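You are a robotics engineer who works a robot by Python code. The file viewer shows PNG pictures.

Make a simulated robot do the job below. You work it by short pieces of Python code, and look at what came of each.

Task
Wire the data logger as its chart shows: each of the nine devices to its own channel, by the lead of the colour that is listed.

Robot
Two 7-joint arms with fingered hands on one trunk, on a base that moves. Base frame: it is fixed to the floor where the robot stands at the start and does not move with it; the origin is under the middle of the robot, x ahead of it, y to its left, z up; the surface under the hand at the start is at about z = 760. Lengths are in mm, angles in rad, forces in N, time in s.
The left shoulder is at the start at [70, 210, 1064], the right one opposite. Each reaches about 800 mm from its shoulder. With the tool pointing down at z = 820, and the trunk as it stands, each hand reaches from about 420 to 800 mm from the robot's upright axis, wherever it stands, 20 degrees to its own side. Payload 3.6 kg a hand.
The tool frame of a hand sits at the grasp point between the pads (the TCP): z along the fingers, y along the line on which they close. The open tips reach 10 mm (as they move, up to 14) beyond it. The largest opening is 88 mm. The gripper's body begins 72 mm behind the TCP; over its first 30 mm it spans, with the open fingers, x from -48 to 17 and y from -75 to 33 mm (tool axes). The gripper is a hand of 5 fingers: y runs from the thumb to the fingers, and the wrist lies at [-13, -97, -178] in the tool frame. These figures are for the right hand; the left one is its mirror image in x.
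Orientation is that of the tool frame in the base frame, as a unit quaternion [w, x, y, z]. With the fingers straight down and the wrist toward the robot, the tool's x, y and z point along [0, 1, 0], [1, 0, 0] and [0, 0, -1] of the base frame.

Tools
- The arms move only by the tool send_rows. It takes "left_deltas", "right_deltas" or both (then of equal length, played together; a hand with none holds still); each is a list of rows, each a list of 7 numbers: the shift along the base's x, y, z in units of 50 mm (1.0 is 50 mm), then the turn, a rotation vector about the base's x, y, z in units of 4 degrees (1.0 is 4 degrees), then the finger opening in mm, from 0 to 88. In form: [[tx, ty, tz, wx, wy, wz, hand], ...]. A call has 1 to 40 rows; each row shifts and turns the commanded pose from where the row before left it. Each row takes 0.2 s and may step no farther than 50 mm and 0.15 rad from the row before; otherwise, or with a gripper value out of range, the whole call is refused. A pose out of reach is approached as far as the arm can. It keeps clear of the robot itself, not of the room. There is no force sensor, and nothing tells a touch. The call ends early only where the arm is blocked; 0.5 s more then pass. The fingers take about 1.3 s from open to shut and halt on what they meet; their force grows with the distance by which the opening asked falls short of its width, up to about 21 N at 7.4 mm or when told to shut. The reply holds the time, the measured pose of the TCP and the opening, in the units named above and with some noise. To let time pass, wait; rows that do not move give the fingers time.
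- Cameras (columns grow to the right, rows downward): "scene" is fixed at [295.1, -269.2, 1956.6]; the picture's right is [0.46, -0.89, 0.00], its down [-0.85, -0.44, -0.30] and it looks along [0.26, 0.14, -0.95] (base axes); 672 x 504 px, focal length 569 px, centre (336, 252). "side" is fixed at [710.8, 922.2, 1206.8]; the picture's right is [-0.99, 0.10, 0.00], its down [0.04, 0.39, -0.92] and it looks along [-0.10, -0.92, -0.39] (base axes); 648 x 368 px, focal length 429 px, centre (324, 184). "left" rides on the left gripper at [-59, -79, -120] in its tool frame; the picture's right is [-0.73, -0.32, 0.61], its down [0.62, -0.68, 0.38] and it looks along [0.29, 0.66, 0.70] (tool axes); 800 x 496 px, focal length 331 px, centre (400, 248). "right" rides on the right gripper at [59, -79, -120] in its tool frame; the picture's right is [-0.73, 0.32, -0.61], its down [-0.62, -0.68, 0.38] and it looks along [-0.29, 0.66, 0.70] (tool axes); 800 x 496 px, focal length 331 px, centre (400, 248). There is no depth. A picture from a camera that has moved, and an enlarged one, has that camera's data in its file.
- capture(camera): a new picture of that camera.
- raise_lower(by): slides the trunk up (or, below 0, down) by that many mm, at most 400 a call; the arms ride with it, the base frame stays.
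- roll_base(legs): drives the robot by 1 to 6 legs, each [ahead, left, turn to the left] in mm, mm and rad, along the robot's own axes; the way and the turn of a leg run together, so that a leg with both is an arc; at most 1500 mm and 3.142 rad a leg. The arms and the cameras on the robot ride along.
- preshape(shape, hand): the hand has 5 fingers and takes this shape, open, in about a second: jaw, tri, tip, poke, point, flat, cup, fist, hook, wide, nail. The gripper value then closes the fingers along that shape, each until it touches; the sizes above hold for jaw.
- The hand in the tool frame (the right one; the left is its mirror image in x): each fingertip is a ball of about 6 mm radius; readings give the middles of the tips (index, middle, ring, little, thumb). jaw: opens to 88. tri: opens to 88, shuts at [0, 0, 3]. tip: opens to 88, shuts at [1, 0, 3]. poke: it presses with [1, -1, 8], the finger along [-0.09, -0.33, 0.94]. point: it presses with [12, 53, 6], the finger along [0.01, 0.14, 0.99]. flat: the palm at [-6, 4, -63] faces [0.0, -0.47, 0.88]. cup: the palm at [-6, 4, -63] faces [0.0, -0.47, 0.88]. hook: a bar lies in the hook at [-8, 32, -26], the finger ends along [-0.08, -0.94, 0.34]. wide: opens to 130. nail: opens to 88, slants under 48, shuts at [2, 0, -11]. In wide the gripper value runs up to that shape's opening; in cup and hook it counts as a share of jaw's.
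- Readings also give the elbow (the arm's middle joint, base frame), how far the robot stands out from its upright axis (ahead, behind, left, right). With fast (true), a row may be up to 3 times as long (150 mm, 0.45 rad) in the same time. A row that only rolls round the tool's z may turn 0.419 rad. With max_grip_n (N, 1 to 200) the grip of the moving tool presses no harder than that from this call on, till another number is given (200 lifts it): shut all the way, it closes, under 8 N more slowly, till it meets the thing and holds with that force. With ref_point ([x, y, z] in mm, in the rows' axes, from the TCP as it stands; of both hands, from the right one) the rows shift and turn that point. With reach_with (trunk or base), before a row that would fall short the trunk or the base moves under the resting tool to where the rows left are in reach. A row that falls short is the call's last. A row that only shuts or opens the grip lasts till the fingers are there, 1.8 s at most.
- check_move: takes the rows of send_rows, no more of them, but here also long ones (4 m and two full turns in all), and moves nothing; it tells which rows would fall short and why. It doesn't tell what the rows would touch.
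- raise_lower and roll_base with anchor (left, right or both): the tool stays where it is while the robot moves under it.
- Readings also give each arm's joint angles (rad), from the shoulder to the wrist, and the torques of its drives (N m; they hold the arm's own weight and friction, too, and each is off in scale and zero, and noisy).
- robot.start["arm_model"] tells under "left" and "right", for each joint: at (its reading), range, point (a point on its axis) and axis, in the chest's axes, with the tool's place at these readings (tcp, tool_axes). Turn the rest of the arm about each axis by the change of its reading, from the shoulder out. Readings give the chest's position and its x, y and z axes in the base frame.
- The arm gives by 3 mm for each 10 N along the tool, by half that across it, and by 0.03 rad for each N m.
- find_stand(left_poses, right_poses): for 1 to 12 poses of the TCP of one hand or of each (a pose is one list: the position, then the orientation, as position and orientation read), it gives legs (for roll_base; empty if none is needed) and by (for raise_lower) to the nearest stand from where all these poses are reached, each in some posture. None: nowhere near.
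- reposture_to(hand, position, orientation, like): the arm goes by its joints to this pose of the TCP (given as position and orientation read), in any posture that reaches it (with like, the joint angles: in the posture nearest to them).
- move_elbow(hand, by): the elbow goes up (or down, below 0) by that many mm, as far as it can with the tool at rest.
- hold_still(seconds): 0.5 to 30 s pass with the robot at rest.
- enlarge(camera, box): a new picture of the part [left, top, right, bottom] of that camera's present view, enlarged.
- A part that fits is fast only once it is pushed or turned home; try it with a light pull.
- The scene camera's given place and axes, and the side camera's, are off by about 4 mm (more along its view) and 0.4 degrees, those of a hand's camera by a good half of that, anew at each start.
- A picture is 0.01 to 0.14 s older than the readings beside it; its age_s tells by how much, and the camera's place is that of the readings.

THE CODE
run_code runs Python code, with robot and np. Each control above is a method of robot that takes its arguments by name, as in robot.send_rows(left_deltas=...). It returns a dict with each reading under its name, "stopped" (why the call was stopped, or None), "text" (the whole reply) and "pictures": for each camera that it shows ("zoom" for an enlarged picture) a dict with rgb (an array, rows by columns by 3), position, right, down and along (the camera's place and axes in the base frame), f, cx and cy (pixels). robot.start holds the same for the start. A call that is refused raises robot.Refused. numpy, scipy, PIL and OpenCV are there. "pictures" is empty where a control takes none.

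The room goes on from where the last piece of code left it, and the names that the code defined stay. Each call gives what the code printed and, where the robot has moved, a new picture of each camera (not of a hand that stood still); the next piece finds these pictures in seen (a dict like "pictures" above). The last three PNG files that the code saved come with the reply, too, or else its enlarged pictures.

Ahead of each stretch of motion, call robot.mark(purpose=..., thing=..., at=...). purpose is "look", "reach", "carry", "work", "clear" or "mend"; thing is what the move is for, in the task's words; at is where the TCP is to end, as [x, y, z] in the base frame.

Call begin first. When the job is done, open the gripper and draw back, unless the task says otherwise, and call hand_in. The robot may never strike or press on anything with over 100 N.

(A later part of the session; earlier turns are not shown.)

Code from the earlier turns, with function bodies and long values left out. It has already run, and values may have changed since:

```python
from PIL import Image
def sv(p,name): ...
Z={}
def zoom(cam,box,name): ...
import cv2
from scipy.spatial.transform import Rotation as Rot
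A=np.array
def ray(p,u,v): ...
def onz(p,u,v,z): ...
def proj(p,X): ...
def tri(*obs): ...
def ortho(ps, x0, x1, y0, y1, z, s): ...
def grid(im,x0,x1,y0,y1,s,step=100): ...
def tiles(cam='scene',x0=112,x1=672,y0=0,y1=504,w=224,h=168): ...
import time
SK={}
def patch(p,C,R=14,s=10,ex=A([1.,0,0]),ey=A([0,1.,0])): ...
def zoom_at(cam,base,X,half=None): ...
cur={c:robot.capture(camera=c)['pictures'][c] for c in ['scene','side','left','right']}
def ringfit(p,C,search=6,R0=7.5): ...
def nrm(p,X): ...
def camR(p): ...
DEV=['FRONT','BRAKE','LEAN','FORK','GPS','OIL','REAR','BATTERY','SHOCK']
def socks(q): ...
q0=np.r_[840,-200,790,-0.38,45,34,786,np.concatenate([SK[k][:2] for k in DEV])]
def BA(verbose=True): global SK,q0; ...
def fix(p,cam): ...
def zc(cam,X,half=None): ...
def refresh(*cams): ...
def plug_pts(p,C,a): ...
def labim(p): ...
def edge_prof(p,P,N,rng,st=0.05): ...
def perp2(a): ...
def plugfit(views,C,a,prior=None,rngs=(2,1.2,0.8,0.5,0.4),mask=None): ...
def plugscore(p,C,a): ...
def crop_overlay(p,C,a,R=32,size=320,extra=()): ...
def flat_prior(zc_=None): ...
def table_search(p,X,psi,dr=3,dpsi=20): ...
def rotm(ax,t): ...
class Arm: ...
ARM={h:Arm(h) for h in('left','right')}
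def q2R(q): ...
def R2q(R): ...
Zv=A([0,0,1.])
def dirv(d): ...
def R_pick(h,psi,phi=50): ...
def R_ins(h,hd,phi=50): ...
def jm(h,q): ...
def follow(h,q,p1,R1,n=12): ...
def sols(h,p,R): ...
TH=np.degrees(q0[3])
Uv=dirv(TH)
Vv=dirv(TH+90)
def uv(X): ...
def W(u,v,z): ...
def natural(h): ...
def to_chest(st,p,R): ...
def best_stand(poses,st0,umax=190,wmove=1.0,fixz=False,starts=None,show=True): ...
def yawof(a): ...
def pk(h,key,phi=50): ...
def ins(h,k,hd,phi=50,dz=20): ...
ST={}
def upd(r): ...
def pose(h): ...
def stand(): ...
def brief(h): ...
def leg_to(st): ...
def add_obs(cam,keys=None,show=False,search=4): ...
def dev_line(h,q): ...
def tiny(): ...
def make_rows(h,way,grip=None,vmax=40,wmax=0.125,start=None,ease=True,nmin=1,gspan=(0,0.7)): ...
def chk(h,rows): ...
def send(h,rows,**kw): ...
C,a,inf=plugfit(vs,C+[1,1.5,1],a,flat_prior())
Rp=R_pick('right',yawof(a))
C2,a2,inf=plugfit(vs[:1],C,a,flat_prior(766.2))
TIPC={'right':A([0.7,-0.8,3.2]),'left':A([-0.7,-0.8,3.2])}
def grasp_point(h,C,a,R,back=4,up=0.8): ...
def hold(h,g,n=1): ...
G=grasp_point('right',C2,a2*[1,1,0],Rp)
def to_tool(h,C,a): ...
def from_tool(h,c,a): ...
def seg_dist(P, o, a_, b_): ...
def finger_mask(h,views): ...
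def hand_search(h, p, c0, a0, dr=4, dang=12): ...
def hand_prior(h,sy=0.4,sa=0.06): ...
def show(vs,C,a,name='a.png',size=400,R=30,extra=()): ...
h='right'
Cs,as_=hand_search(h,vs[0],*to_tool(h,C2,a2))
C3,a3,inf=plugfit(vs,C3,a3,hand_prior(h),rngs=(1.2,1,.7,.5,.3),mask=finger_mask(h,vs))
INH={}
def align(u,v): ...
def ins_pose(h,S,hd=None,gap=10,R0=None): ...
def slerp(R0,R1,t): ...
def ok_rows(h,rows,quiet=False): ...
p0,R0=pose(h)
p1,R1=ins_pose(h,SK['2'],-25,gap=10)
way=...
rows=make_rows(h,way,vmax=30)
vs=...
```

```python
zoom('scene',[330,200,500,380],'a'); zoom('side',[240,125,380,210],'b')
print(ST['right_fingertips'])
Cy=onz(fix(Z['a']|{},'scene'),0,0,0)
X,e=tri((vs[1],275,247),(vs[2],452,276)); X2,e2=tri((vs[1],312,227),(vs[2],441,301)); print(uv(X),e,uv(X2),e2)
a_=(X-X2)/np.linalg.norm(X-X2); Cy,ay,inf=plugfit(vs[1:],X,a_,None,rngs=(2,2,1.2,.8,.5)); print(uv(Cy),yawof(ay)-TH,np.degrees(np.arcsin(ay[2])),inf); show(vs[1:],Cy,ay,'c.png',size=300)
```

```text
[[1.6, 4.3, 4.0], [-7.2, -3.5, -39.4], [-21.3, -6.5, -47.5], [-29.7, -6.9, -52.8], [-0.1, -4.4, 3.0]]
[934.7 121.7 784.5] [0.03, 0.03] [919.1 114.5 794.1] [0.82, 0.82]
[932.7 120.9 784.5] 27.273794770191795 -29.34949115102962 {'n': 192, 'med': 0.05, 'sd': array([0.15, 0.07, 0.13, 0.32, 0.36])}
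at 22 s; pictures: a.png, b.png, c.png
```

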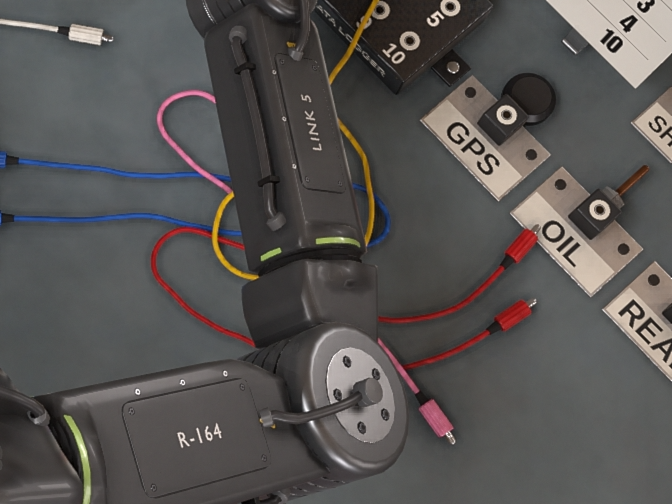

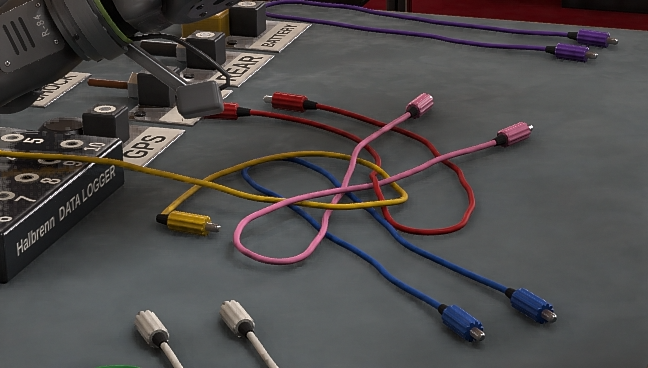

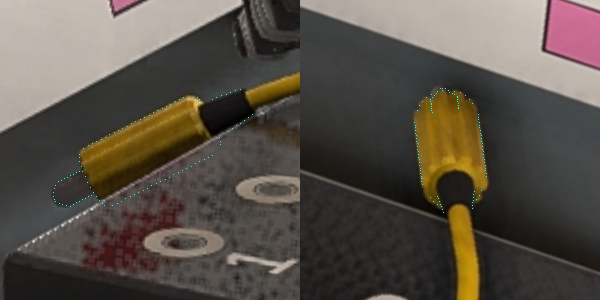

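```python
def spheres(h,w=13):
    d=(w-29)/2
    S=[(0.8,20+d,4,6.3),(2,27+d*.8,-12,7.5),(4,30+d*.5,-33,8.5),(6,25,-52,9),(9,19,-70,11),(-8,30,-33,8.5),(-8,8,-28,7.5),(-8,-4,-39,6.5),(-7,20,-70,11),(-22,28,-37,8.5),(-22,6,-35,7.5),(-21,-6,-47,6.5),(-22,18,-72,11),(-36,20,-44,8),(-33,3,-42,7),(-30,-7,-52,6),(-37,12,-76,11),
       (0.7,-21.8-d,2.5,6.3),(1,-29-d*.8,-15,8.5),(1,-33-d*.6,-30,8.5),(1,-35-d*.4,-45,10),(2,-33,-65,15),(0,-30,-85,18),(-13,-10,-95,28),(-13,-30,-110,28),(-13,-55,-125,42),(-13,-97,-178,56),(64,-88,-130,21),(40,-75,-130,10)]
    S=A(S,float)
    if h=='left': S[:,0]*=-1
    return S
SEATED={}
def boxd(P,lo,hi): return np.linalg.norm(np.maximum(0,np.maximum(A(lo)-P,P-A(hi))),axis=1)
def clearance(h,p,R,w=13,skip=()):
    S=spheres(h,w);X=p+S[:,:3]@R.T;P=np.c_[X@Uv,X@Vv,X[:,2]];out={}
    out['table']=X[:,2]-760
    c=uv((SK['3']+SK['8'])/2); out['logger']=boxd(P,[c[0]-46,c[1]-90,700],[c[0]+46,c[1]+90,794])
    n=A([1,0,-0.26])/1.033;t=A([0.26,0,1])/1.033;Q=P-[951,0,797];out['chart']=boxd(np.c_[Q@n,Q[:,1],Q@t],[0,-99,0],[6,328,300])
    for k in DEV: c=uv(SK[k]); out[k]=boxd(P,[c[0]-13,c[1]-15,700],[c[0]+13,c[1]+15,788])
    for k in SEATED:
        if k in skip: continue
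        rr=np.linalg.norm((X-SK[k])[:,:2],axis=1);z=X[:,2]-SK[k][2]
        out['plug'+k]=np.minimum(np.hypot(np.maximum(rr-6.5,0),np.maximum(z-26,0)),np.hypot(np.maximum(rr-3.5,0),np.maximum(z-40,0)))
    return {k:(round(float((d-S[:,3]).min()),1),int((d-S[:,3]).argmin())) for k,d in out.items() if (d-S[:,3]).min()<15}
def R_grab(h,a,phi=50,roll=0):
    R=R_pick(h,yawof(a),phi); R=align(dirv(yawof(a)),a)@R; return rotm(a,np.radians(roll))@R
for phi in(45,55):
  for roll in(-30,-15,0,15,30):
    R=R_grab(h,ay,phi,roll);G=grasp_point(h,Cy,ay,R,back=3,up=0); ax=R@A([0,.6,.8])
    print(phi,roll,'axis hd',round(yawof(ax)-TH),'pitch',round(np.degrees(np.arcsin(ax[2]))),clearance(h,G,R,26),ARM[h].ik(*to_chest(stand(),G,R),A([0.6,0.3,-0.5,1.3,-.5,-1,1.]))[:2])
```

```text
45 -30 axis hd -36 pitch -26 {'table': (11.8, 17), 'logger': (-8.5, 18), 'chart': (2.7, 0)} (array([ 0.68908781, -0.02388091, -0.28074005,  0.79154612, -0.95685118,
       -1.16862696,  1.69488042]), np.float64(0.017406193791676558))
45 -15 axis hd -40 pitch -38 {'logger': (-5.4, 18), 'chart': (4.6, 1)} (array([ 0.75414314, -0.03876012, -0.16961243,  0.76979695, -0.79033598,
       -1.22851531,  1.67567617]), np.float64(0.02016095587142948))
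45 0 axis hd -43 pitch -50 {'logger': (1.5, 18), 'chart': (4.2, 1)} (array([ 0.83026949, -0.03865072, -0.05229636,  0.71390339, -0.63767466,
       -1.28005187,  1.67912018]), np.float64(0.023081979613365868))
45 15 axis hd -44 pitch -63 {'table': (14.6, 0), 'logger': (6.7, 17), 'chart': (5.9, 1)} (array([ 0.91677205, -0.01733397,  0.05934652,  0.61645369, -0.48745179,
       -1.31457189,  1.70388363]), np.float64(0.02847035742292494))
45 30 axis hd -39 pitch -75 {'table': (10.6, 0), 'logger': (2.0, 9), 'chart': (8.9, 27)} (array([ 1.04139877, -0.02858373,  0.43494229,  0.44620061, -0.59488286,
       -1.28116518,  1.68729065]), np.float64(0.02740011586247258))
55 -30 axis hd -45 pitch -27 {'table': (11.8, 17), 'logger': (-8.5, 18), 'chart': (2.8, 0)} (array([ 0.90093962, -0.08979133, -0.30584748,  0.40746578, -0.96221169,
       -1.23154679,  1.73863779]), np.float64(0.04180153749790874))
55 -15 axis hd -50 pitch -40 {'logger': (-4.7, 18), 'chart': (2.6, 1)} (array([ 1.02120312, -0.08341852, -0.208221  ,  0.28373962, -0.77917214,
       -1.22903782,  1.74218049]), np.float64(0.1384533751828501))
55 0 axis hd -55 pitch -53 {'logger': (3.2, 18), 'chart': (1.9, 1)} (array([ 1.06245741, -0.05559018, -0.02276158,  0.29694665, -0.67482172,
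       -1.25652443,  1.68742883]), np.float64(4.534307432021808))
55 15 axis hd -61 pitch -66 {'table': (14.5, 0), 'logger': (6.8, 17), 'chart': (3.4, 2)} (array([ 1.11664571, -0.03182664,  0.28166538,  0.26428135, -0.7010326 ,
       -1.26387642,  1.64781346]), np.float64(10.080688419879612))
55 30 axis hd -70 pitch -79 {'table': (10.5, 0), 'logger': (7.0, 9), 'chart': (-15.4, 27)} (array([ 1.14702124,  0.01161191,  0.50292658,  0.25288386, -0.65825481,
       -1.29126167,  1.62599448]), np.float64(16.96884145217457))
at 22 s; pictures: none, as the robot has not moved
```

```python
refresh()
B=W(952,325,797); T_=W(1026,-97,1082); Br=W(952,-97,797)
pa=zc('right',B);pb=zc('side',B);pc_=zc('scene',B);pd=zc('scene',Br);pe=zc('side',Br);pf=zc('scene',T_);pg=zc('side',T_)
ims=[crop_overlay(q,X,None,R=20,size=300,extra=[X]) for q,X in((pa,B),(pb,B),(pc_,B),(pd,Br),(pe,Br),(pf,T_),(pg,T_))]
Image.fromarray(np.vstack([np.hstack(ims[:4]),np.hstack(ims[4:]+[ims[0]*0])])).save('a.png')
def crop_px(p,C,x,y,R=32,size=320):
    v=C-p['position'];v/=np.linalg.norm(v); up=A([0,0,1.]) if abs(v[2])<0.85 else A([1.,0,0])
    ey=np.cross(up,v);ey/=np.linalg.norm(ey);ex=np.cross(v,ey); s=size/(2*R)
    return (p,*proj(p,C-(y-size/2)/s*ex-(x-size/2)/s*ey))
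```

```text
at 22 s; pictures: a.png
```

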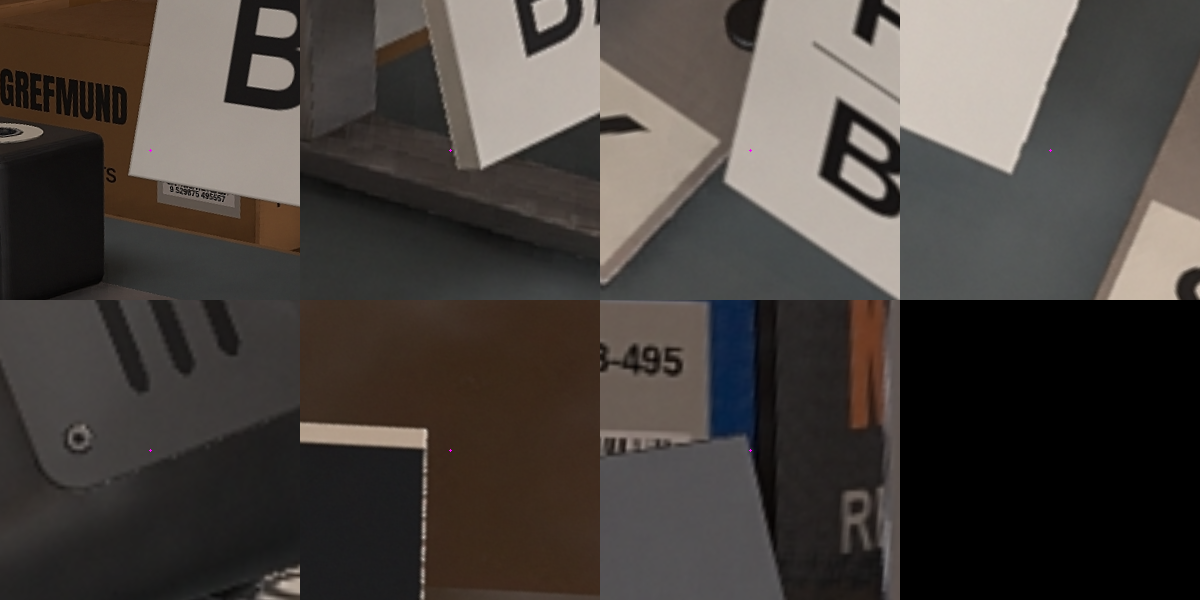

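```python
cp=lambda p,C,x,y:crop_px(p,C,x,y,R=20,size=300)
Bl,e=tri(cp(pa,B,130,175),cp(pb,B,180,169),cp(pc_,B,125,181));print(uv(Bl),e)
Tr,e=tri(cp(pf,T_,127,148),cp(pg,T_,146,136));print(uv(Tr),e)
print(uv(onz(*cp(pd,Br,113,174),Bl[2])))
add_obs('right',keys=['1','2','6','7','8'],search=2); f,E,eps=BA(); print(np.round(E[-1],2))
TH=np.degrees(q0[3]); Uv=dirv(TH); Vv=dirv(TH+90)
vs=[zc('side',Cy),zc('scene',Cy)]
Cy,ay,inf=plugfit(vs,Cy,ay,None,rngs=(1.2,.8,.5)); print(uv(Cy),inf,uv(SK['2']),uv(Bl)); tiny()
```

```text
[947.2 324.8 795. ] [0.6, 0.42, 0.52]
[1024.7  -94.  1084.1] [0.13, 0.13]
[947.5 -93.7 795. ]
right [('6', [-1.1, -0.4]), ('7', [-0.8, 0.2]), ('8', [-0.5, 0.9])]
scene [-0.49  2.27  3.34  1.65  5.04 -0.94] [1.54 1.48 1.54 1.24 1.17 0.92]
side [-0.56  0.25 -3.36  4.01 -1.71 -1.54] [1.18 0.79 1.42 0.49 0.99 0.83]
left [ 0.14  0.34 -0.49 -0.33  0.91 -2.44] [0.73 0.75 0.9  1.22 1.27 1.15]
right [ 0.89 -2.52 -1.55  0.8  -2.   -4.15] [0.3  0.39 0.84 0.85 0.99 0.95]
logger [ 8.46778e+02 -2.15268e+02  7.93215e+02 -3.80000e-01  4.39990e+01
  3.39880e+01  7.86920e+02] [0.81 0.31 0.4  0.   0.06 0.04 0.4 ]
rms 0.2734062105625779 []
[ 0.03  0.08 -0.3  -0.57 -0.2   0.13]
[933.9 119.3 783.9] {'n': 196, 'med': 0.06, 'sd': array([0.17, 0.07, 0.14, 0.32, 0.37])} [888.2 148.3 793.2] [947.6 323.4 795. ]
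at 22 s; pictures: t.png
```

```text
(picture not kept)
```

```python
ZT=758.9
def clearance(h,p,R,w=13,skip=(),lim=15):
    S=spheres(h,w);X=p+S[:,:3]@R.T;P=np.c_[X@Uv,X@Vv,X[:,2]];out={}
    out['table']=X[:,2]-ZT
    c=uv((SK['3']+SK['8'])/2); out['logger']=boxd(P,[c[0]-46,c[1]-90,700],[c[0]+44,c[1]+90,SK['3'][2]])
    n=A([1,0,-0.267])/1.035;t=A([0.267,0,1])/1.035;Q=P-[947.8,0,794.5];out['chart']=boxd(np.c_[Q@n,Q[:,1],Q@t],[0,-96,0],[4,324,300])
    for k in DEV: c=uv(SK[k]); out[k]=boxd(P,[c[0]-13,c[1]-15,700],[c[0]+13,c[1]+15,c[2]])
    for k in SEATED:
        if k in skip: continue
        rr=np.linalg.norm((X-SK[k])[:,:2],axis=1);z=X[:,2]-SK[k][2]
        out['plug'+k]=np.minimum(np.hypot(np.maximum(rr-6.5,0),np.maximum(z-26,0)),np.hypot(np.maximum(rr-3.5,0),np.maximum(z-40,0)))
    return {k:(round(float((d-S[:,3]).min()),1),int((d-S[:,3]).argmin())) for k,d in out.items() if (d-S[:,3]).min()<lim}
for back in(5,7):
 for phi in(40,45,50):
  for roll in(10,20,30):
    R=R_grab(h,ay,phi,roll);G=grasp_point(h,Cy,ay,R,back=back,up=0); ax=R@A([0,.6,.8])
    q,e,_=ARM[h].ik(*to_chest(stand(),G,R),A([0.6,0.3,-0.5,1.3,-.5,-1,1.]))
    print(back,phi,roll,clearance(h,G,R,20),np.round(q,2),round(e))
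```

```text
5 40 10 {'logger': (6.6, 18), 'chart': (4.4, 1)} [ 0.79 -0.03  0.03  0.81 -0.54 -1.29  1.71] 0
5 40 20 {'logger': (5.1, 9), 'chart': (5.8, 1)} [ 0.84 -0.02  0.11  0.76 -0.45 -1.32  1.73] 0
5 40 30 {'table': (13.4, 0), 'logger': (0.6, 9), 'chart': (8.7, 1)} [ 0.89 -0.    0.18  0.69 -0.36 -1.34  1.76] 0
5 45 10 {'logger': (7.2, 17), 'chart': (3.3, 1)} [ 0.88 -0.03  0.03  0.67 -0.54 -1.31  1.69] 0
5 45 20 {'logger': (7.9, 9), 'chart': (4.5, 1)} [ 0.94 -0.01  0.1   0.59 -0.44 -1.33  1.71] 0
5 45 30 {'table': (13.3, 0), 'logger': (3.1, 9), 'chart': (7.4, 1)} [ 1.03 -0.03  0.44  0.47 -0.6  -1.29  1.68] 0
5 50 10 {'logger': (7.3, 17), 'chart': (2.1, 1)} [ 1.01 -0.06  0.19  0.43 -0.7  -1.27  1.66] 0
5 50 20 {'logger': (8.9, 17), 'chart': (3.2, 1)} [ 1.13 -0.02  0.4   0.24 -0.74 -1.22  1.69] 1
5 50 30 {'table': (13.3, 0), 'logger': (5.5, 9), 'chart': (-4.2, 27)} [ 1.13 -0.    0.54  0.28 -0.7  -1.26  1.66] 6
7 40 10 {'logger': (5.6, 17), 'chart': (6.1, 1)} [ 0.78 -0.03  0.03  0.83 -0.54 -1.29  1.7 ] 0
7 40 20 {'logger': (6.1, 9), 'chart': (7.3, 1)} [ 0.83 -0.02  0.11  0.78 -0.45 -1.33  1.72] 0
7 40 30 {'table': (14.3, 0), 'logger': (1.6, 9), 'chart': (9.9, 1)} [ 0.88 -0.    0.19  0.71 -0.36 -1.35  1.75] 0
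7 45 10 {'logger': (5.7, 17), 'chart': (5.0, 1)} [ 0.87 -0.03  0.03  0.7  -0.54 -1.32  1.68] 0
7 45 20 {'logger': (7.3, 17), 'chart': (6.0, 1)} [ 0.94 -0.08  0.34  0.62 -0.66 -1.3   1.63] 0
7 45 30 {'table': (14.3, 0), 'logger': (4.1, 9), 'chart': (8.6, 1)} [ 1.01 -0.05  0.46  0.51 -0.61 -1.31  1.66] 0
7 50 10 {'logger': (5.7, 17), 'chart': (3.9, 1)} [ 0.99 -0.07  0.21  0.48 -0.71 -1.28  1.64] 0
7 50 20 {'logger': (7.3, 17), 'chart': (4.7, 1)} [ 1.11 -0.02  0.33  0.29 -0.66 -1.25  1.68] 0
7 50 30 {'table': (14.3, 0), 'logger': (6.4, 9), 'chart': (-2.5, 27)} [ 1.13 -0.02  0.61  0.31 -0.76 -1.27  1.65] 5
at 22 s; pictures: none, as the robot has not moved
```

```python
def path_clear(h,rows,w=None,skip=(),lim=15,start=None):
    p,R=start or pose(h);worst={}
    for i,r_ in enumerate(rows):
        p=p+A(r_[:3])*50;R=Rot.from_rotvec(A(r_[3:6])*np.radians(4)).as_matrix()@R
        for k,v in clearance(h,p,R,max(13,r_[6]) if w is None else w,skip,lim).items():
            if k not in worst or v[0]<worst[k][0]: worst[k]=(v[0],v[1],i)
    return worst
Rg=R_grab(h,ay,47,18);G=grasp_point(h,Cy,ay,Rg,back=5.5,up=0)
p0,R0=pose(h); pre=G+Zv*26-Uv*3
way=[(p0+Zv*25-Uv*25,slerp(R0,Rg,0.3)),(pre+Zv*30-Uv*25,slerp(R0,Rg,0.9)),(pre,Rg)]
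rows=make_rows(h,way,grip=21,gspan=(0.2,0.8)); print(len(rows),path_clear(h,rows))
full=rows+make_rows(h,[(G,Rg)],start=(pre,Rg),vmax=12)
print(chk(h,full)['text'])
```

```text
24 {'chart': (12.3, 0, 23)}
every row is in reach
right fingertips at the last pose, as now bent (base frame): [[908.0, -241.0, 787.0], [888.0, -245.0, 829.0], [874.0, -243.0, 833.0], [864.0, -242.0, 836.0], [904.0, -236.0, 788.0]]
at 22 s; pictures: scene, side
```

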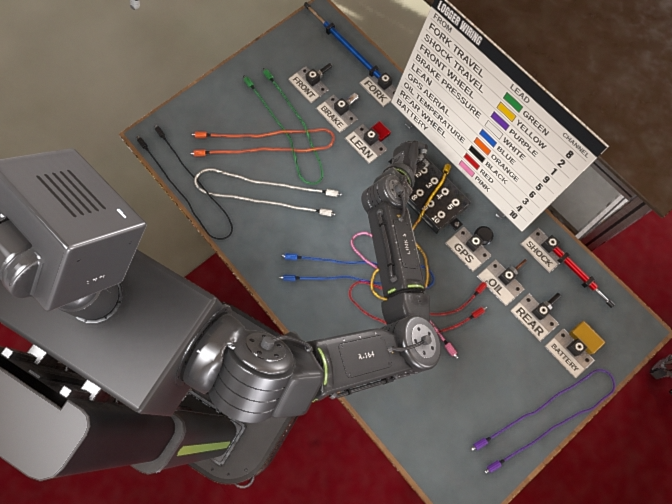

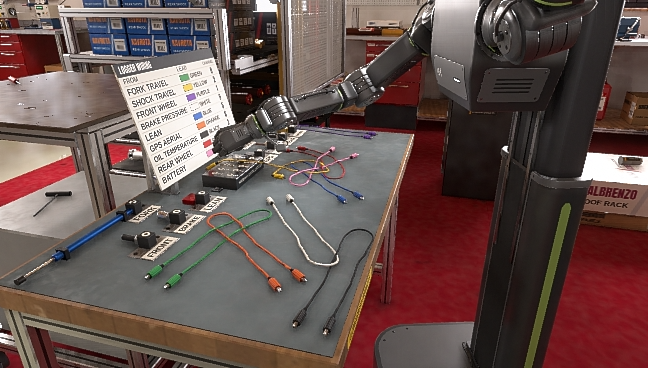

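```python
robot.mark(purpose='mend',thing='dropped yellow plug',at=G.tolist())
send(h,rows); brief(h); print(np.round(pose(h)[0]-pre,2),np.degrees(Rot.from_matrix(pose(h)[1]@Rg.T).as_rotvec()))
refresh(); vs=[zc(h,Cy),zc('side',Cy)]
C2,a2,inf=plugfit(vs,Cy,ay,None,rngs=(1.2,.8,.5,.3),mask=finger_mask(h,vs)); print(C2-Cy,a2-ay,inf); show(vs,C2,a2)
```

```text
right [ 902.8 -237.6  815.2] w 20.1 q [ 0.95 -0.14  0.46  0.74 -0.8  -1.36  1.51] elb [ 567. -127. 1021.] tips [0.9, 15.7, 2.8] [0.0, -16.3, 3.6] t 27.6
[ 0.3  -1.02 -0.01] [-0.20492728 -0.10919474 -0.11940541]
[ 0.08675442 -0.41950109 -0.1423896 ] [0.00146362 0.00252344 0.00304664] {'n': 139, 'med': 0.0, 'sd': array([0.15, 0.08, 0.14, 0.44, 0.49])}
at 28 s; pictures: scene, right, side, a.png
```

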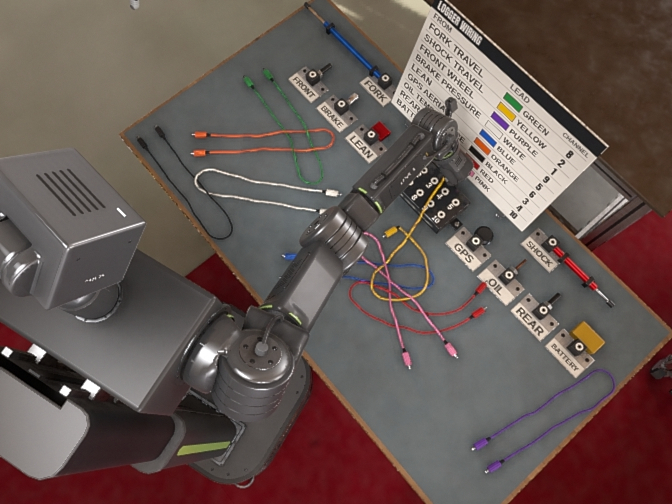

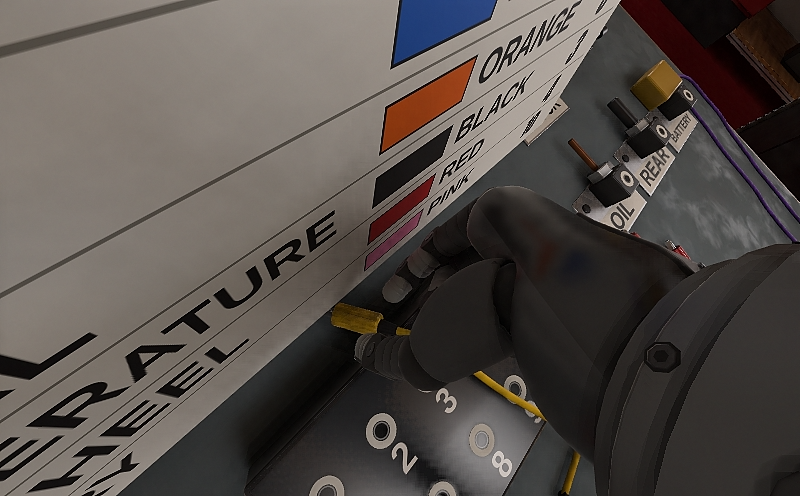

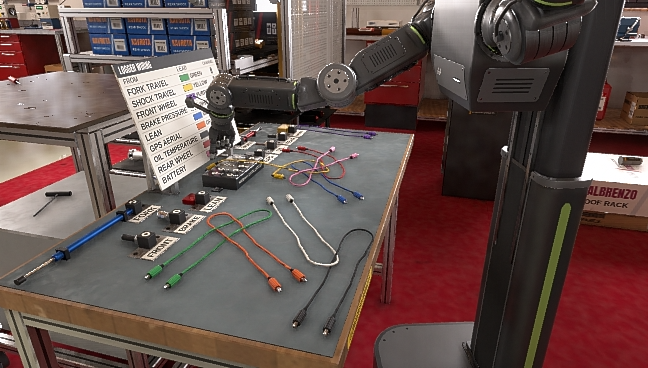

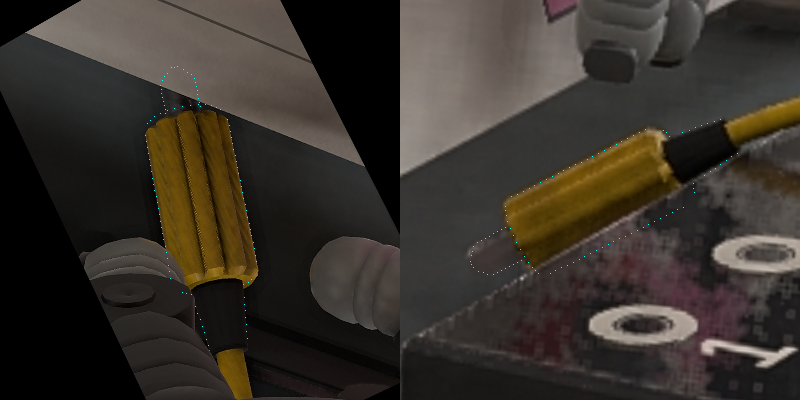

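```python
def inhand(h,others=(),guess=None,search=True,name='a.png',size=400):
    refresh(h,*others); upd(robot.capture(camera=h))
    c0,a0=guess or INH[h]; Cc,ac=from_tool(h,c0,a0)
    p=zc(h,Cc,half=70); vs=[p]+[zc(o,Cc) for o in others]
    if search: Cc,ac=hand_search(h,p,c0,a0)
    Cc,ac,inf=plugfit(vs[:1],Cc,ac,hand_prior(h),rngs=(1,.7,.5,.3),mask=finger_mask(h,vs))
    if others: Cc,ac,inf=plugfit(vs,Cc,ac,hand_prior(h),rngs=(1.2,.8,.5,.3),mask=finger_mask(h,vs))
    c,a=to_tool(h,Cc,ac);INH[h]=(c,a);F=A(ST[h+'_fingertips']);M=(F[0]+F[4])/2;n=A([-a[2]*np.sign(a[0]),0,abs(a[0])])
    print('t',ST['time'],'in hand c',np.round(c,2),'phi',round(np.degrees(np.arctan2(abs(a[0]),a[2])),1),'ay',round(np.degrees(a[1]),1),'along',round((c-M)@a,2),'out',round((c-M)@n,2),'gap',round(np.linalg.norm(F[0]-F[4]),1),'w',ST[h+'_gripper_width'],inf['n'],inf['med'])
    if name: show(vs,Cc,ac,name,size=size)
    return Cc,ac,vs
TIPC['right']=A([0.7,-0.3,3.3])
G=grasp_point(h,C2,a2,Rg,back=5.0,up=-0.2)
send(h,make_rows(h,[(G,Rg)],vmax=10)+hold(h,21)); print(np.round(pose(h)[0]-G,2))
send(h,hold(h,0),max_grip_n=7); brief(h); print(np.round(pose(h)[0]-G,2))
Cc,ac,vs=inhand(h,['side'],guess=to_tool(h,C2,a2))
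```

```text
[-0.8  -0.48  0.46]
right [ 905.  -238.1  789.2] w 8.8 q [ 0.96 -0.05  0.26  0.58 -0.61 -1.31  1.63] elb [ 570. -150. 1020.] tips [1.4, 10.0, 3.6] [0.4, -10.4, 2.4] t 31.3
[-0.8  -0.48  0.36]
t 31.3 in hand c [ 3.71 -0.31  4.24] phi 34.3 ay -1.5 along 2.61 out -1.62 gap 20.5 w 8.8 110 0.06
at 31 s; pictures: scene, right, side, a.png
```

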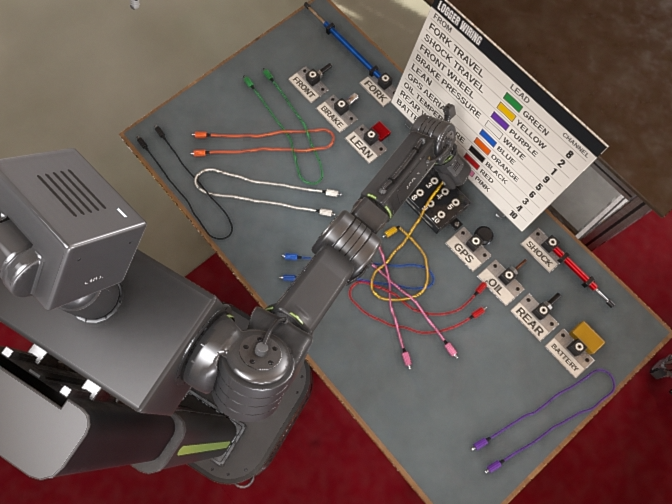

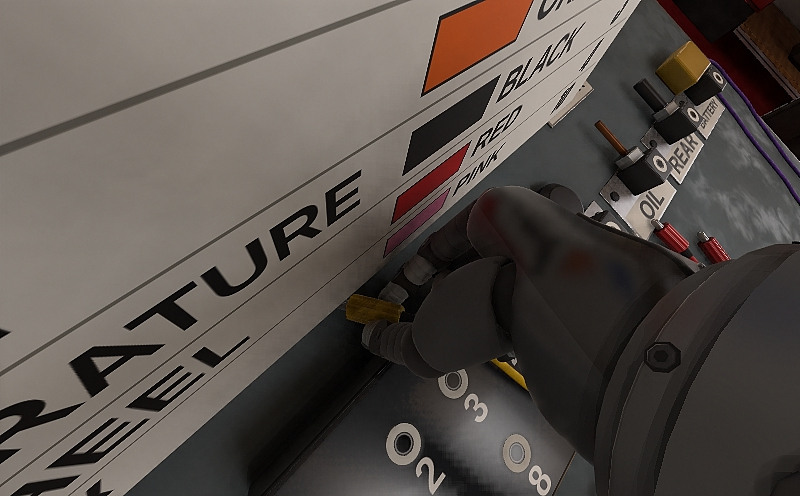

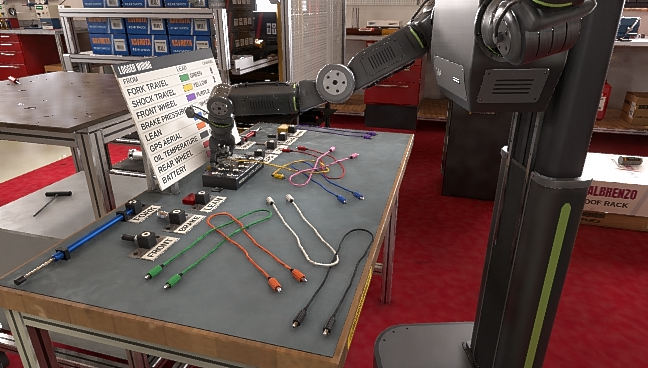

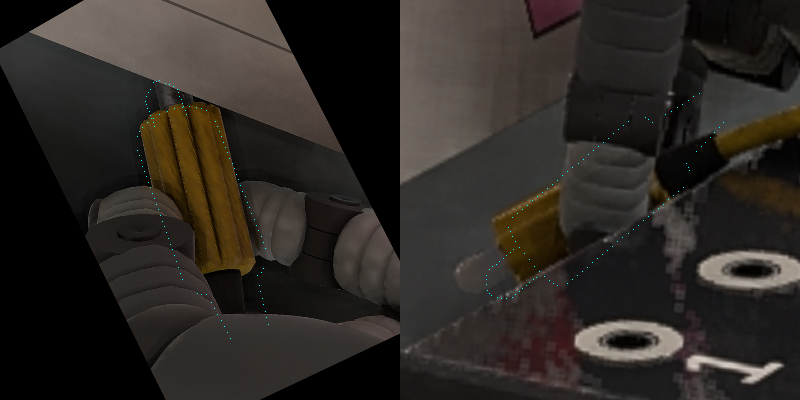

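```python
Cc,ac,vs=inhand(h,['side'],guess=to_tool(h,C2,a2),search=False,name='a.png')
p0,R0=pose(h)
robot.mark(purpose='carry',thing='yellow plug to channel 2',at=p1.tolist())
rows=make_rows(h,[(p0-Uv*10+Zv*10,R0),(p0-Uv*28+Zv*45,R0)],vmax=10); print(len(rows),path_clear(h,rows))
if ok_rows(h,rows):
    send(h,rows); brief(h)
    Cc,ac,vs=inhand(h,['side'],search=False,name='b.png')
```

```text
t 31.3 in hand c [ 4.99 -0.17  6.92] phi 47.2 ay -1.1 along 5.66 out 0.1 gap 20.5 w 8.8 114 0.04
8 {'logger': (2.9, 17, 1), 'chart': (7.8, 1, 0)}
right [ 878.7 -227.6  834.2] w 9.4 q [ 0.89 -0.3   0.64  1.03 -0.96 -1.4   1.34] elb [ 555.  -81. 1006.] tips [1.4, 10.0, 3.6] [0.4, -10.4, 2.4] t 33.6
t 33.6 in hand c [ 5.42 -0.15  5.28] phi 50.3 ay -3.6 along 4.92 out -1.13 gap 20.5 w 9.4 147 0.05
at 34 s; pictures: scene, right, side, a.png, b.png
```

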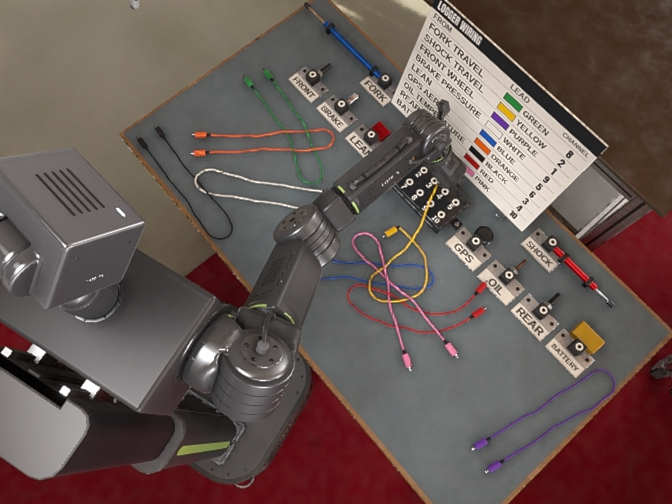

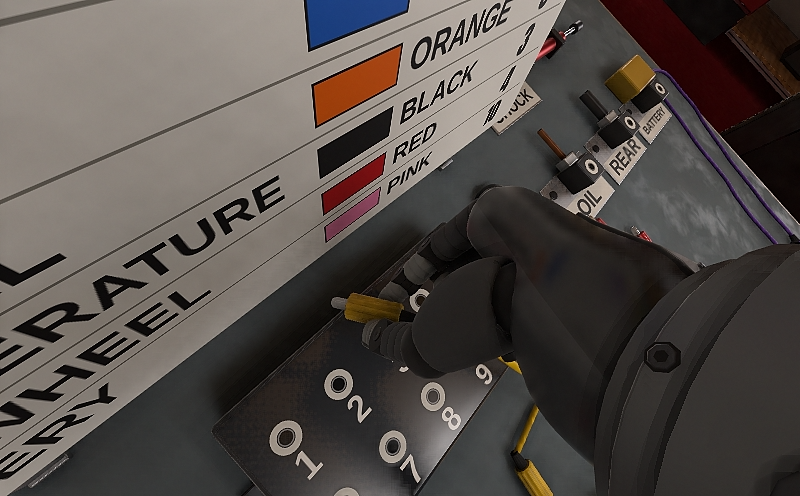

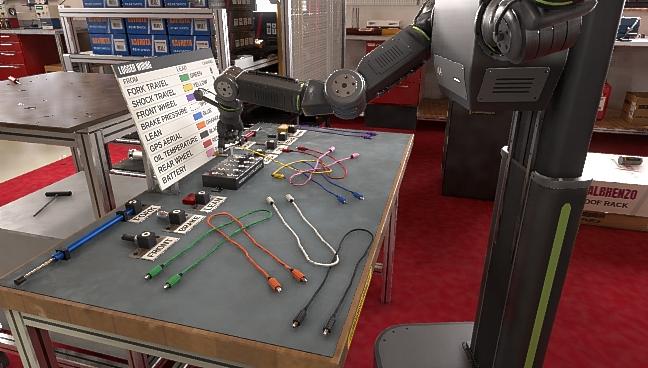

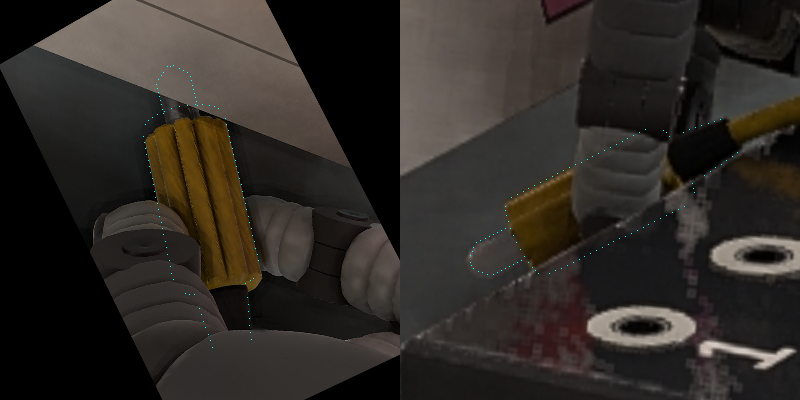

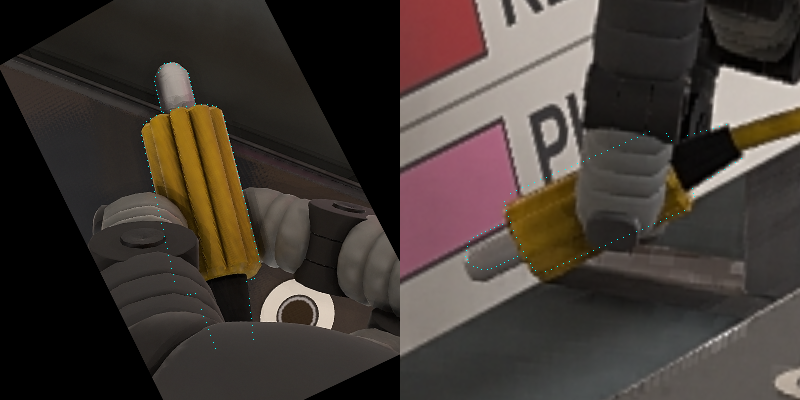

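```python
def vscore(p,C_,a_,m=None,vi=0,cap=45):
    P,N,K=plug_pts(p,C_,a_); ok=np.ones(len(P),bool) if m is None else m(vi,P,K)
    if ok.sum()<5: return 0
    ts,D,_,_=edge_prof(p,P[ok],N[ok],0.2,st=0.1); return np.minimum(D.max(1),cap).mean()
def hand_search(h,p,c0,a0,dr=3,dang=12):
    out=[];pp,R=pose(h);m=finger_mask(h,[p]);P,N,K=plug_pts(p,pp+R@c0,R@a0);ok=m(0,P,K)&((P-pp-R@c0)@(R@a0)>-9)
    F=A(ST[h+'_fingertips']);M=(F[0]+F[4])/2; t0=(c0-M)@a0; base=c0-a0*t0
    for an in np.radians(np.arange(-dang,dang+.1,2.5)):
        a_=rotm(A([0,1.,0]),an)@a0;n=np.cross(a_,[0,1.,0])
        for j in np.arange(-dr,dr+.1,0.5):
            for i in np.arange(-dr,dr+.1,1.0):
                C_=pp+R@(base+a_*(t0+i)+n*j);aw=R@a_
                P,N,K=plug_pts(p,C_,aw)
                if len(P)!=len(ok): okk=m(0,P,K)
                else: okk=ok
                ts,D,_,_=edge_prof(p,P[okk],N[okk],0.25,st=0.125); out.append((np.minimum(D.max(1),45).mean(),C_,aw))
    out.sort(key=lambda o:-o[0]); return out[0][1:]
def inhand(h,others=(),guess=None,search=False,name='a.png',size=400,dang=12):
    refresh(h,*others); upd(robot.capture(camera=h))
    c0,a0=guess or INH[h]; Cc,ac=from_tool(h,c0,a0)
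    p=zc(h,Cc,half=70); vs=[p]+[zc(o,Cc) for o in others]; m=finger_mask(h,vs)
    if search: Cc,ac=hand_search(h,p,c0,a0,dang=dang)
    Cc,ac,inf=plugfit(vs[:1],Cc,ac,hand_prior(h,0.15,0.03),rngs=(1.2,.8,.5,.3),mask=m)
    if others:
        v=Cc-p['position'];v/=np.linalg.norm(v);e=np.cross(v,ac);e/=np.linalg.norm(e);best=(-1,)
        for d in np.arange(-3,3.1,0.4):
            for an in np.radians(np.arange(-6,6.1,2)):
                C_=Cc+v*d;a_=rotm(e,an)@ac;s_=sum(vscore(vs[i],C_,a_,m,i) for i in range(1,len(vs)))*(1-0.01*d*d-4*an*an)
                if s_>best[0]: best=(s_,C_,a_)
        Cc,ac,inf=plugfit(vs,best[1],best[2],hand_prior(h),rngs=(.8,.6,.4),mask=m)
    c,a=to_tool(h,Cc,ac);INH[h]=(c,a);F=A(ST[h+'_fingertips']);M=(F[0]+F[4])/2;n=A([-a[2]*np.sign(a[0]),0,abs(a[0])])
    print('t',ST['time'],'in hand c',np.round(c,2),'phi',round(np.degrees(np.arctan2(abs(a[0]),a[2])),1),'ay',round(np.degrees(a[1]),1),'along',round((c-M)@a,2),'out',round((c-M)@n,2),'gap',round(np.linalg.norm(F[0]-F[4]),1),'w',ST[h+'_gripper_width'],inf['n'],inf['med'])
    if name: show(vs,Cc,ac,name,size=size)
    return Cc,ac,vs
Cc,ac,vs=inhand(h,['side'],name='a.png')
p0,R0=pose(h); p1,R1=ins_pose(h,SK['2'],-40,gap=10)
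pm_=(p0+p1)/2+Zv*12-Uv*12; Rm=slerp(R0,R1,0.55)
rows=make_rows(h,[(pm_,Rm)],vmax=30); print(len(rows),path_clear(h,rows))
if ok_rows(h,rows):
    send(h,rows); brief(h)
    Cc,ac,vs=inhand(h,['side'],search=True,name='b.png')
```

```text
t 33.6 in hand c [5.34 0.23 6.2 ] phi 48.5 ay -2.3 along 5.42 out -0.54 gap 20.5 w 9.4 148 0.06
13 {}
right [ 867.5 -205.7  847.6] w 5.6 q [ 0.54  0.01 -0.2   1.36 -0.6  -1.33  0.56] elb [ 486. -146.  926.] tips [0.1, 9.8, 4.4] [1.4, -10.0, 3.4] t 36.6
t 36.6 in hand c [6.11 0.37 7.56] phi 56.2 ay 2.8 along 6.51 out 0.06 gap 19.9 w 5.6 141 0.05
at 38 s; pictures: scene, right, side, a.png, b.png
```

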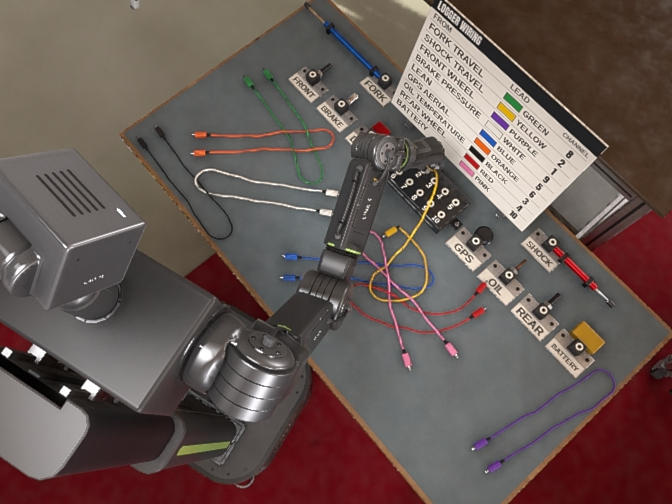

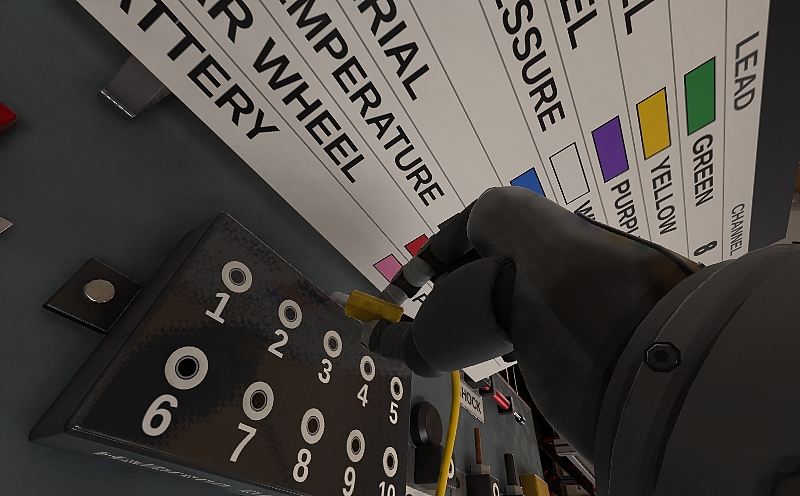

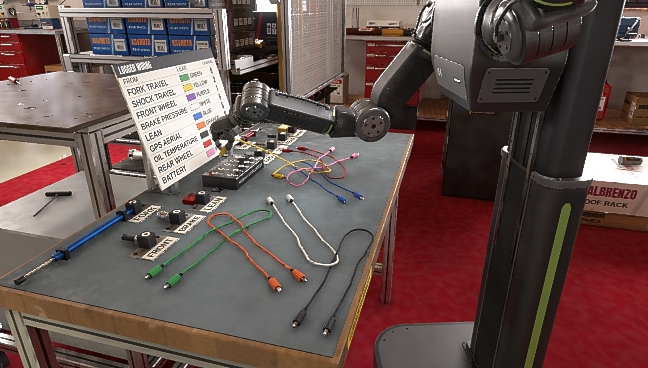

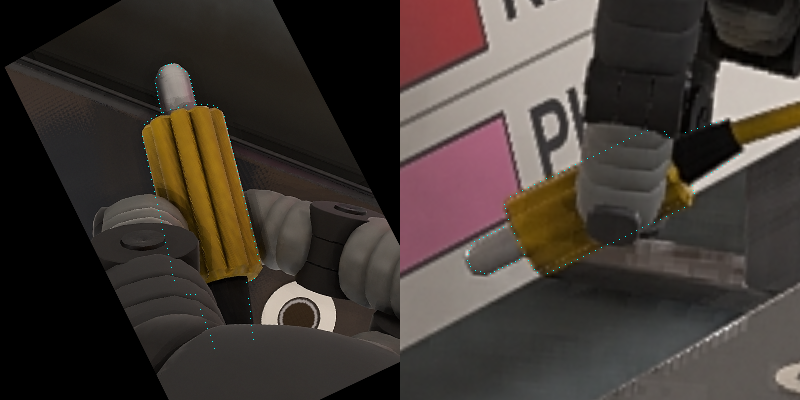

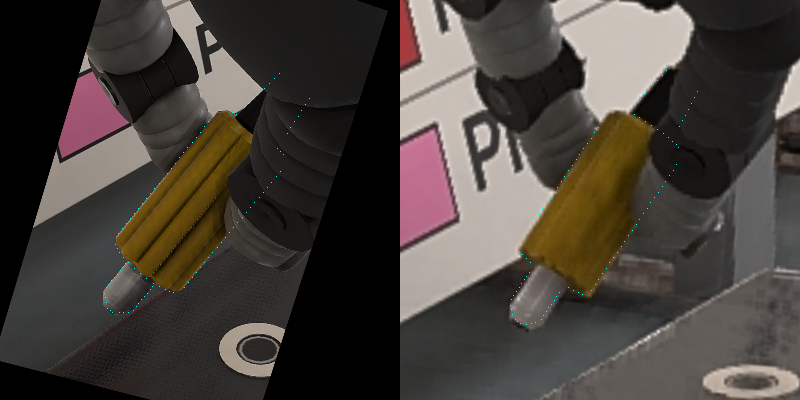

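```python
print(ST['right_fingertips'],ST['time'])
Cc,ac,vs=inhand(h,['side'],search=False,name='a.png',size=600)
sv(zc('side',Cc+Zv*20),'b.png'); sv(zc('scene',Cc),'c.png')
```

```text
[[0.1, 9.8, 4.4], [-7.0, -1.8, -49.3], [-21.2, -4.3, -54.9], [-31.5, -4.7, -59.1], [1.4, -10.0, 3.4]] 36.6
t 36.6 in hand c [5.72 0.58 6.39] phi 54.7 ay 4.9 along 5.54 out -0.84 gap 19.9 w 5.6 114 0.08
at 42 s; pictures: a.png, b.png, c.png
```

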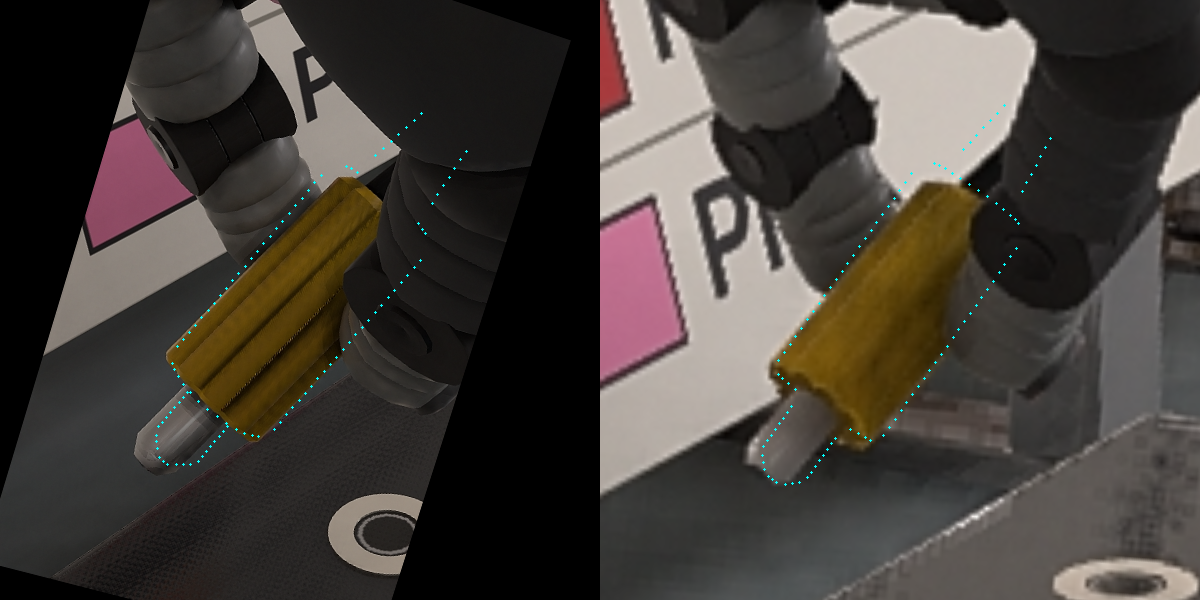

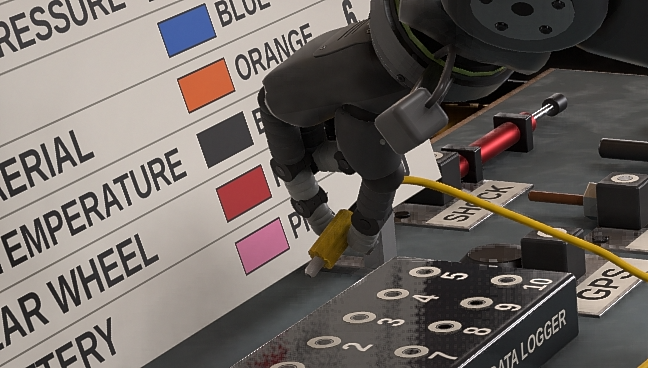

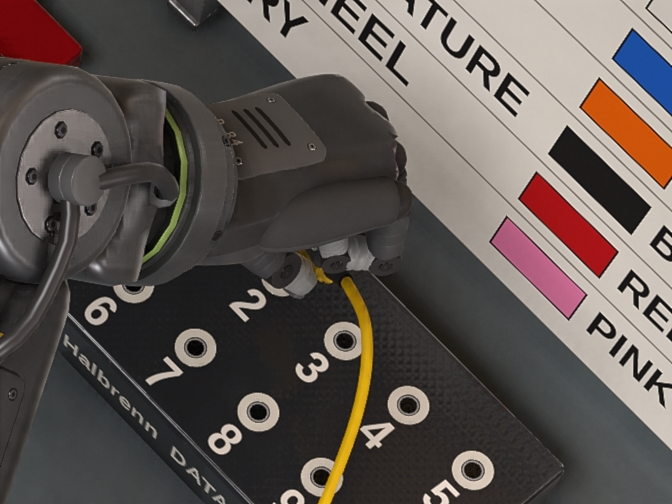

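```python
def gradims(p,sig):
    key=('g',round(sig,1))
    if key not in p:
        x=cv2.GaussianBlur(np.sqrt(p['rgb'].astype(np.float32)/255)*255,(0,0),max(sig,0.7))
        p[key]=(cv2.Sobel(x,cv2.CV_32F,1,0)/8*max(sig,0.7),cv2.Sobel(x,cv2.CV_32F,0,1)/8*max(sig,0.7))
    return p[key]
def cem(views,C,a,mask=None,prior=None,sd=(1.5,1.5,1.5,6,6),n=1500,seed=0,wv=None):
    rg=np.random.default_rng(seed);e1,e2=perp2(a);B=A([a,e1,e2]);mu=np.zeros(5);cov=np.diag(A(sd,float)**2)
    for sg in(0.7,0.6,0.5,0.4,0.3,0.25,0.2,0.15):
        X=rg.multivariate_normal(mu,cov,n);X[0]=mu
        Cs=C+X[:,:3]@B;As=a+np.radians(X[:,3:4])*e1+np.radians(X[:,4:5])*e2;As/=np.linalg.norm(As,axis=1)[:,None]
        Cm,am=Cs[0],As[0];S=np.zeros(n)
        for vi,p in enumerate(views):
            P,N,K=plug_pts(p,Cm,am);ok=np.ones(len(P),bool) if mask is None else mask(vi,P,K)
            P,N,K=P[ok],N[ok],K[ok]
            if len(P)<5: continue
            t=(P-Cm)@am;rad=P-Cm-t[:,None]*am;Q=Cs[:,None]+t[None,:,None]*As[:,None]+rad[None]
            U_=proj(p,Q).astype(np.float32);dn=proj(p,P+N*0.1)-proj(p,P);dn/=np.linalg.norm(dn,axis=1)[:,None]
            ppm=p['f']/np.linalg.norm(Cm-p['position']);gx,gy=gradims(p,sg*ppm)
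            g=cv2.remap(gx,U_[...,0],U_[...,1],cv2.INTER_LINEAR)*dn[None,:,0:1]+cv2.remap(gy,U_[...,0],U_[...,1],cv2.INTER_LINEAR)*dn[None,:,1:2]
            g=np.linalg.norm(g,axis=2);w=np.where(K==1,1.5,1.0)
            S+=(g/(g+7))@w/60*(1 if wv is None else wv[vi])
        if prior is not None: S-=0.01*prior(Cs,As)
        el=X[np.argsort(-S)[:n//15]];mu=el[:n//40].mean(0);cov=np.cov(el.T)*1.3+np.diag([.05,.05,.05,.2,.2])**2
    an=a+np.radians(mu[3])*e1+np.radians(mu[4])*e2
    return C+mu[:3]@B,an/np.linalg.norm(an),S.max()
def burst(h,others=('side',),guess=None,half=80):
    Cc,ac=from_tool(h,*(guess or INH[h])); return [zc(h,Cc+ac*6,half=half)]+[zc(o,Cc) for o in others]
def fit_hand(h,vs,guess=None,name='a.png',size=450,sd=(1.5,1.5,1.5,6,6),extra=()):
    Cc,ac=from_tool(h,*(guess or INH[h]));m=finger_mask(h,vs);p,R=pose(h);F=A(ST[h+'_fingertips']);M=(F[0]+F[4])/2;Mw=p+R@M;y=R@(F[0]-F[4]);y/=np.linalg.norm(y)
    def pr(Cs,As):
        d=Mw-Cs;d=d-(d*As).sum(1)[:,None]*As;return (d@y/0.5)**2+(As@y/0.12)**2
    Cc,ac,s_=max((cem(vs,Cc,ac,m,pr,sd,seed=i) for i in range(3)),key=lambda o:o[2])
    Cc,ac,inf=plugfit(vs,Cc,ac,hand_prior(h,0.5,0.12),rngs=(.5,.4),mask=m)
    c,a=to_tool(h,Cc,ac);INH[h]=(c,a);n=A([-a[2]*np.sign(a[0]),0,abs(a[0])])
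    print('t',ST['time'],'c',np.round(c,2),'phi',round(np.degrees(np.arctan2(abs(a[0]),a[2])),1),'ay',round(np.degrees(a[1]),1),'along',round((c-M)@a,2),'out',round((c-M)@n,2),'gap',round(np.linalg.norm(F[0]-F[4]),1),'w',ST[h+'_gripper_width'],'score',round(s_,2),inf['n'],inf['med'])
    if name: show(vs,Cc,ac,name,size=size,extra=extra)
    return Cc,ac
_send=send
def send(h,rows,**kw):
    r=_send(h,rows,**kw); cur.update(r['pictures']); return r
t0=time.time(); Cc,ac=fit_hand(h,vs,name='a.png'); print(time.time()-t0, yawof(ac)-TH,np.degrees(np.arcsin(ac[2])))
```

```text
t 36.6 c [5.91 0.53 7.3 ] phi 64.3 ay 4.4 along 6.15 out 0.82 gap 19.9 w 5.6 score 1.89 137 0.05
1.0381720066070557 65.85255883146145 -39.433197456752644
at 42 s; pictures: a.png
```

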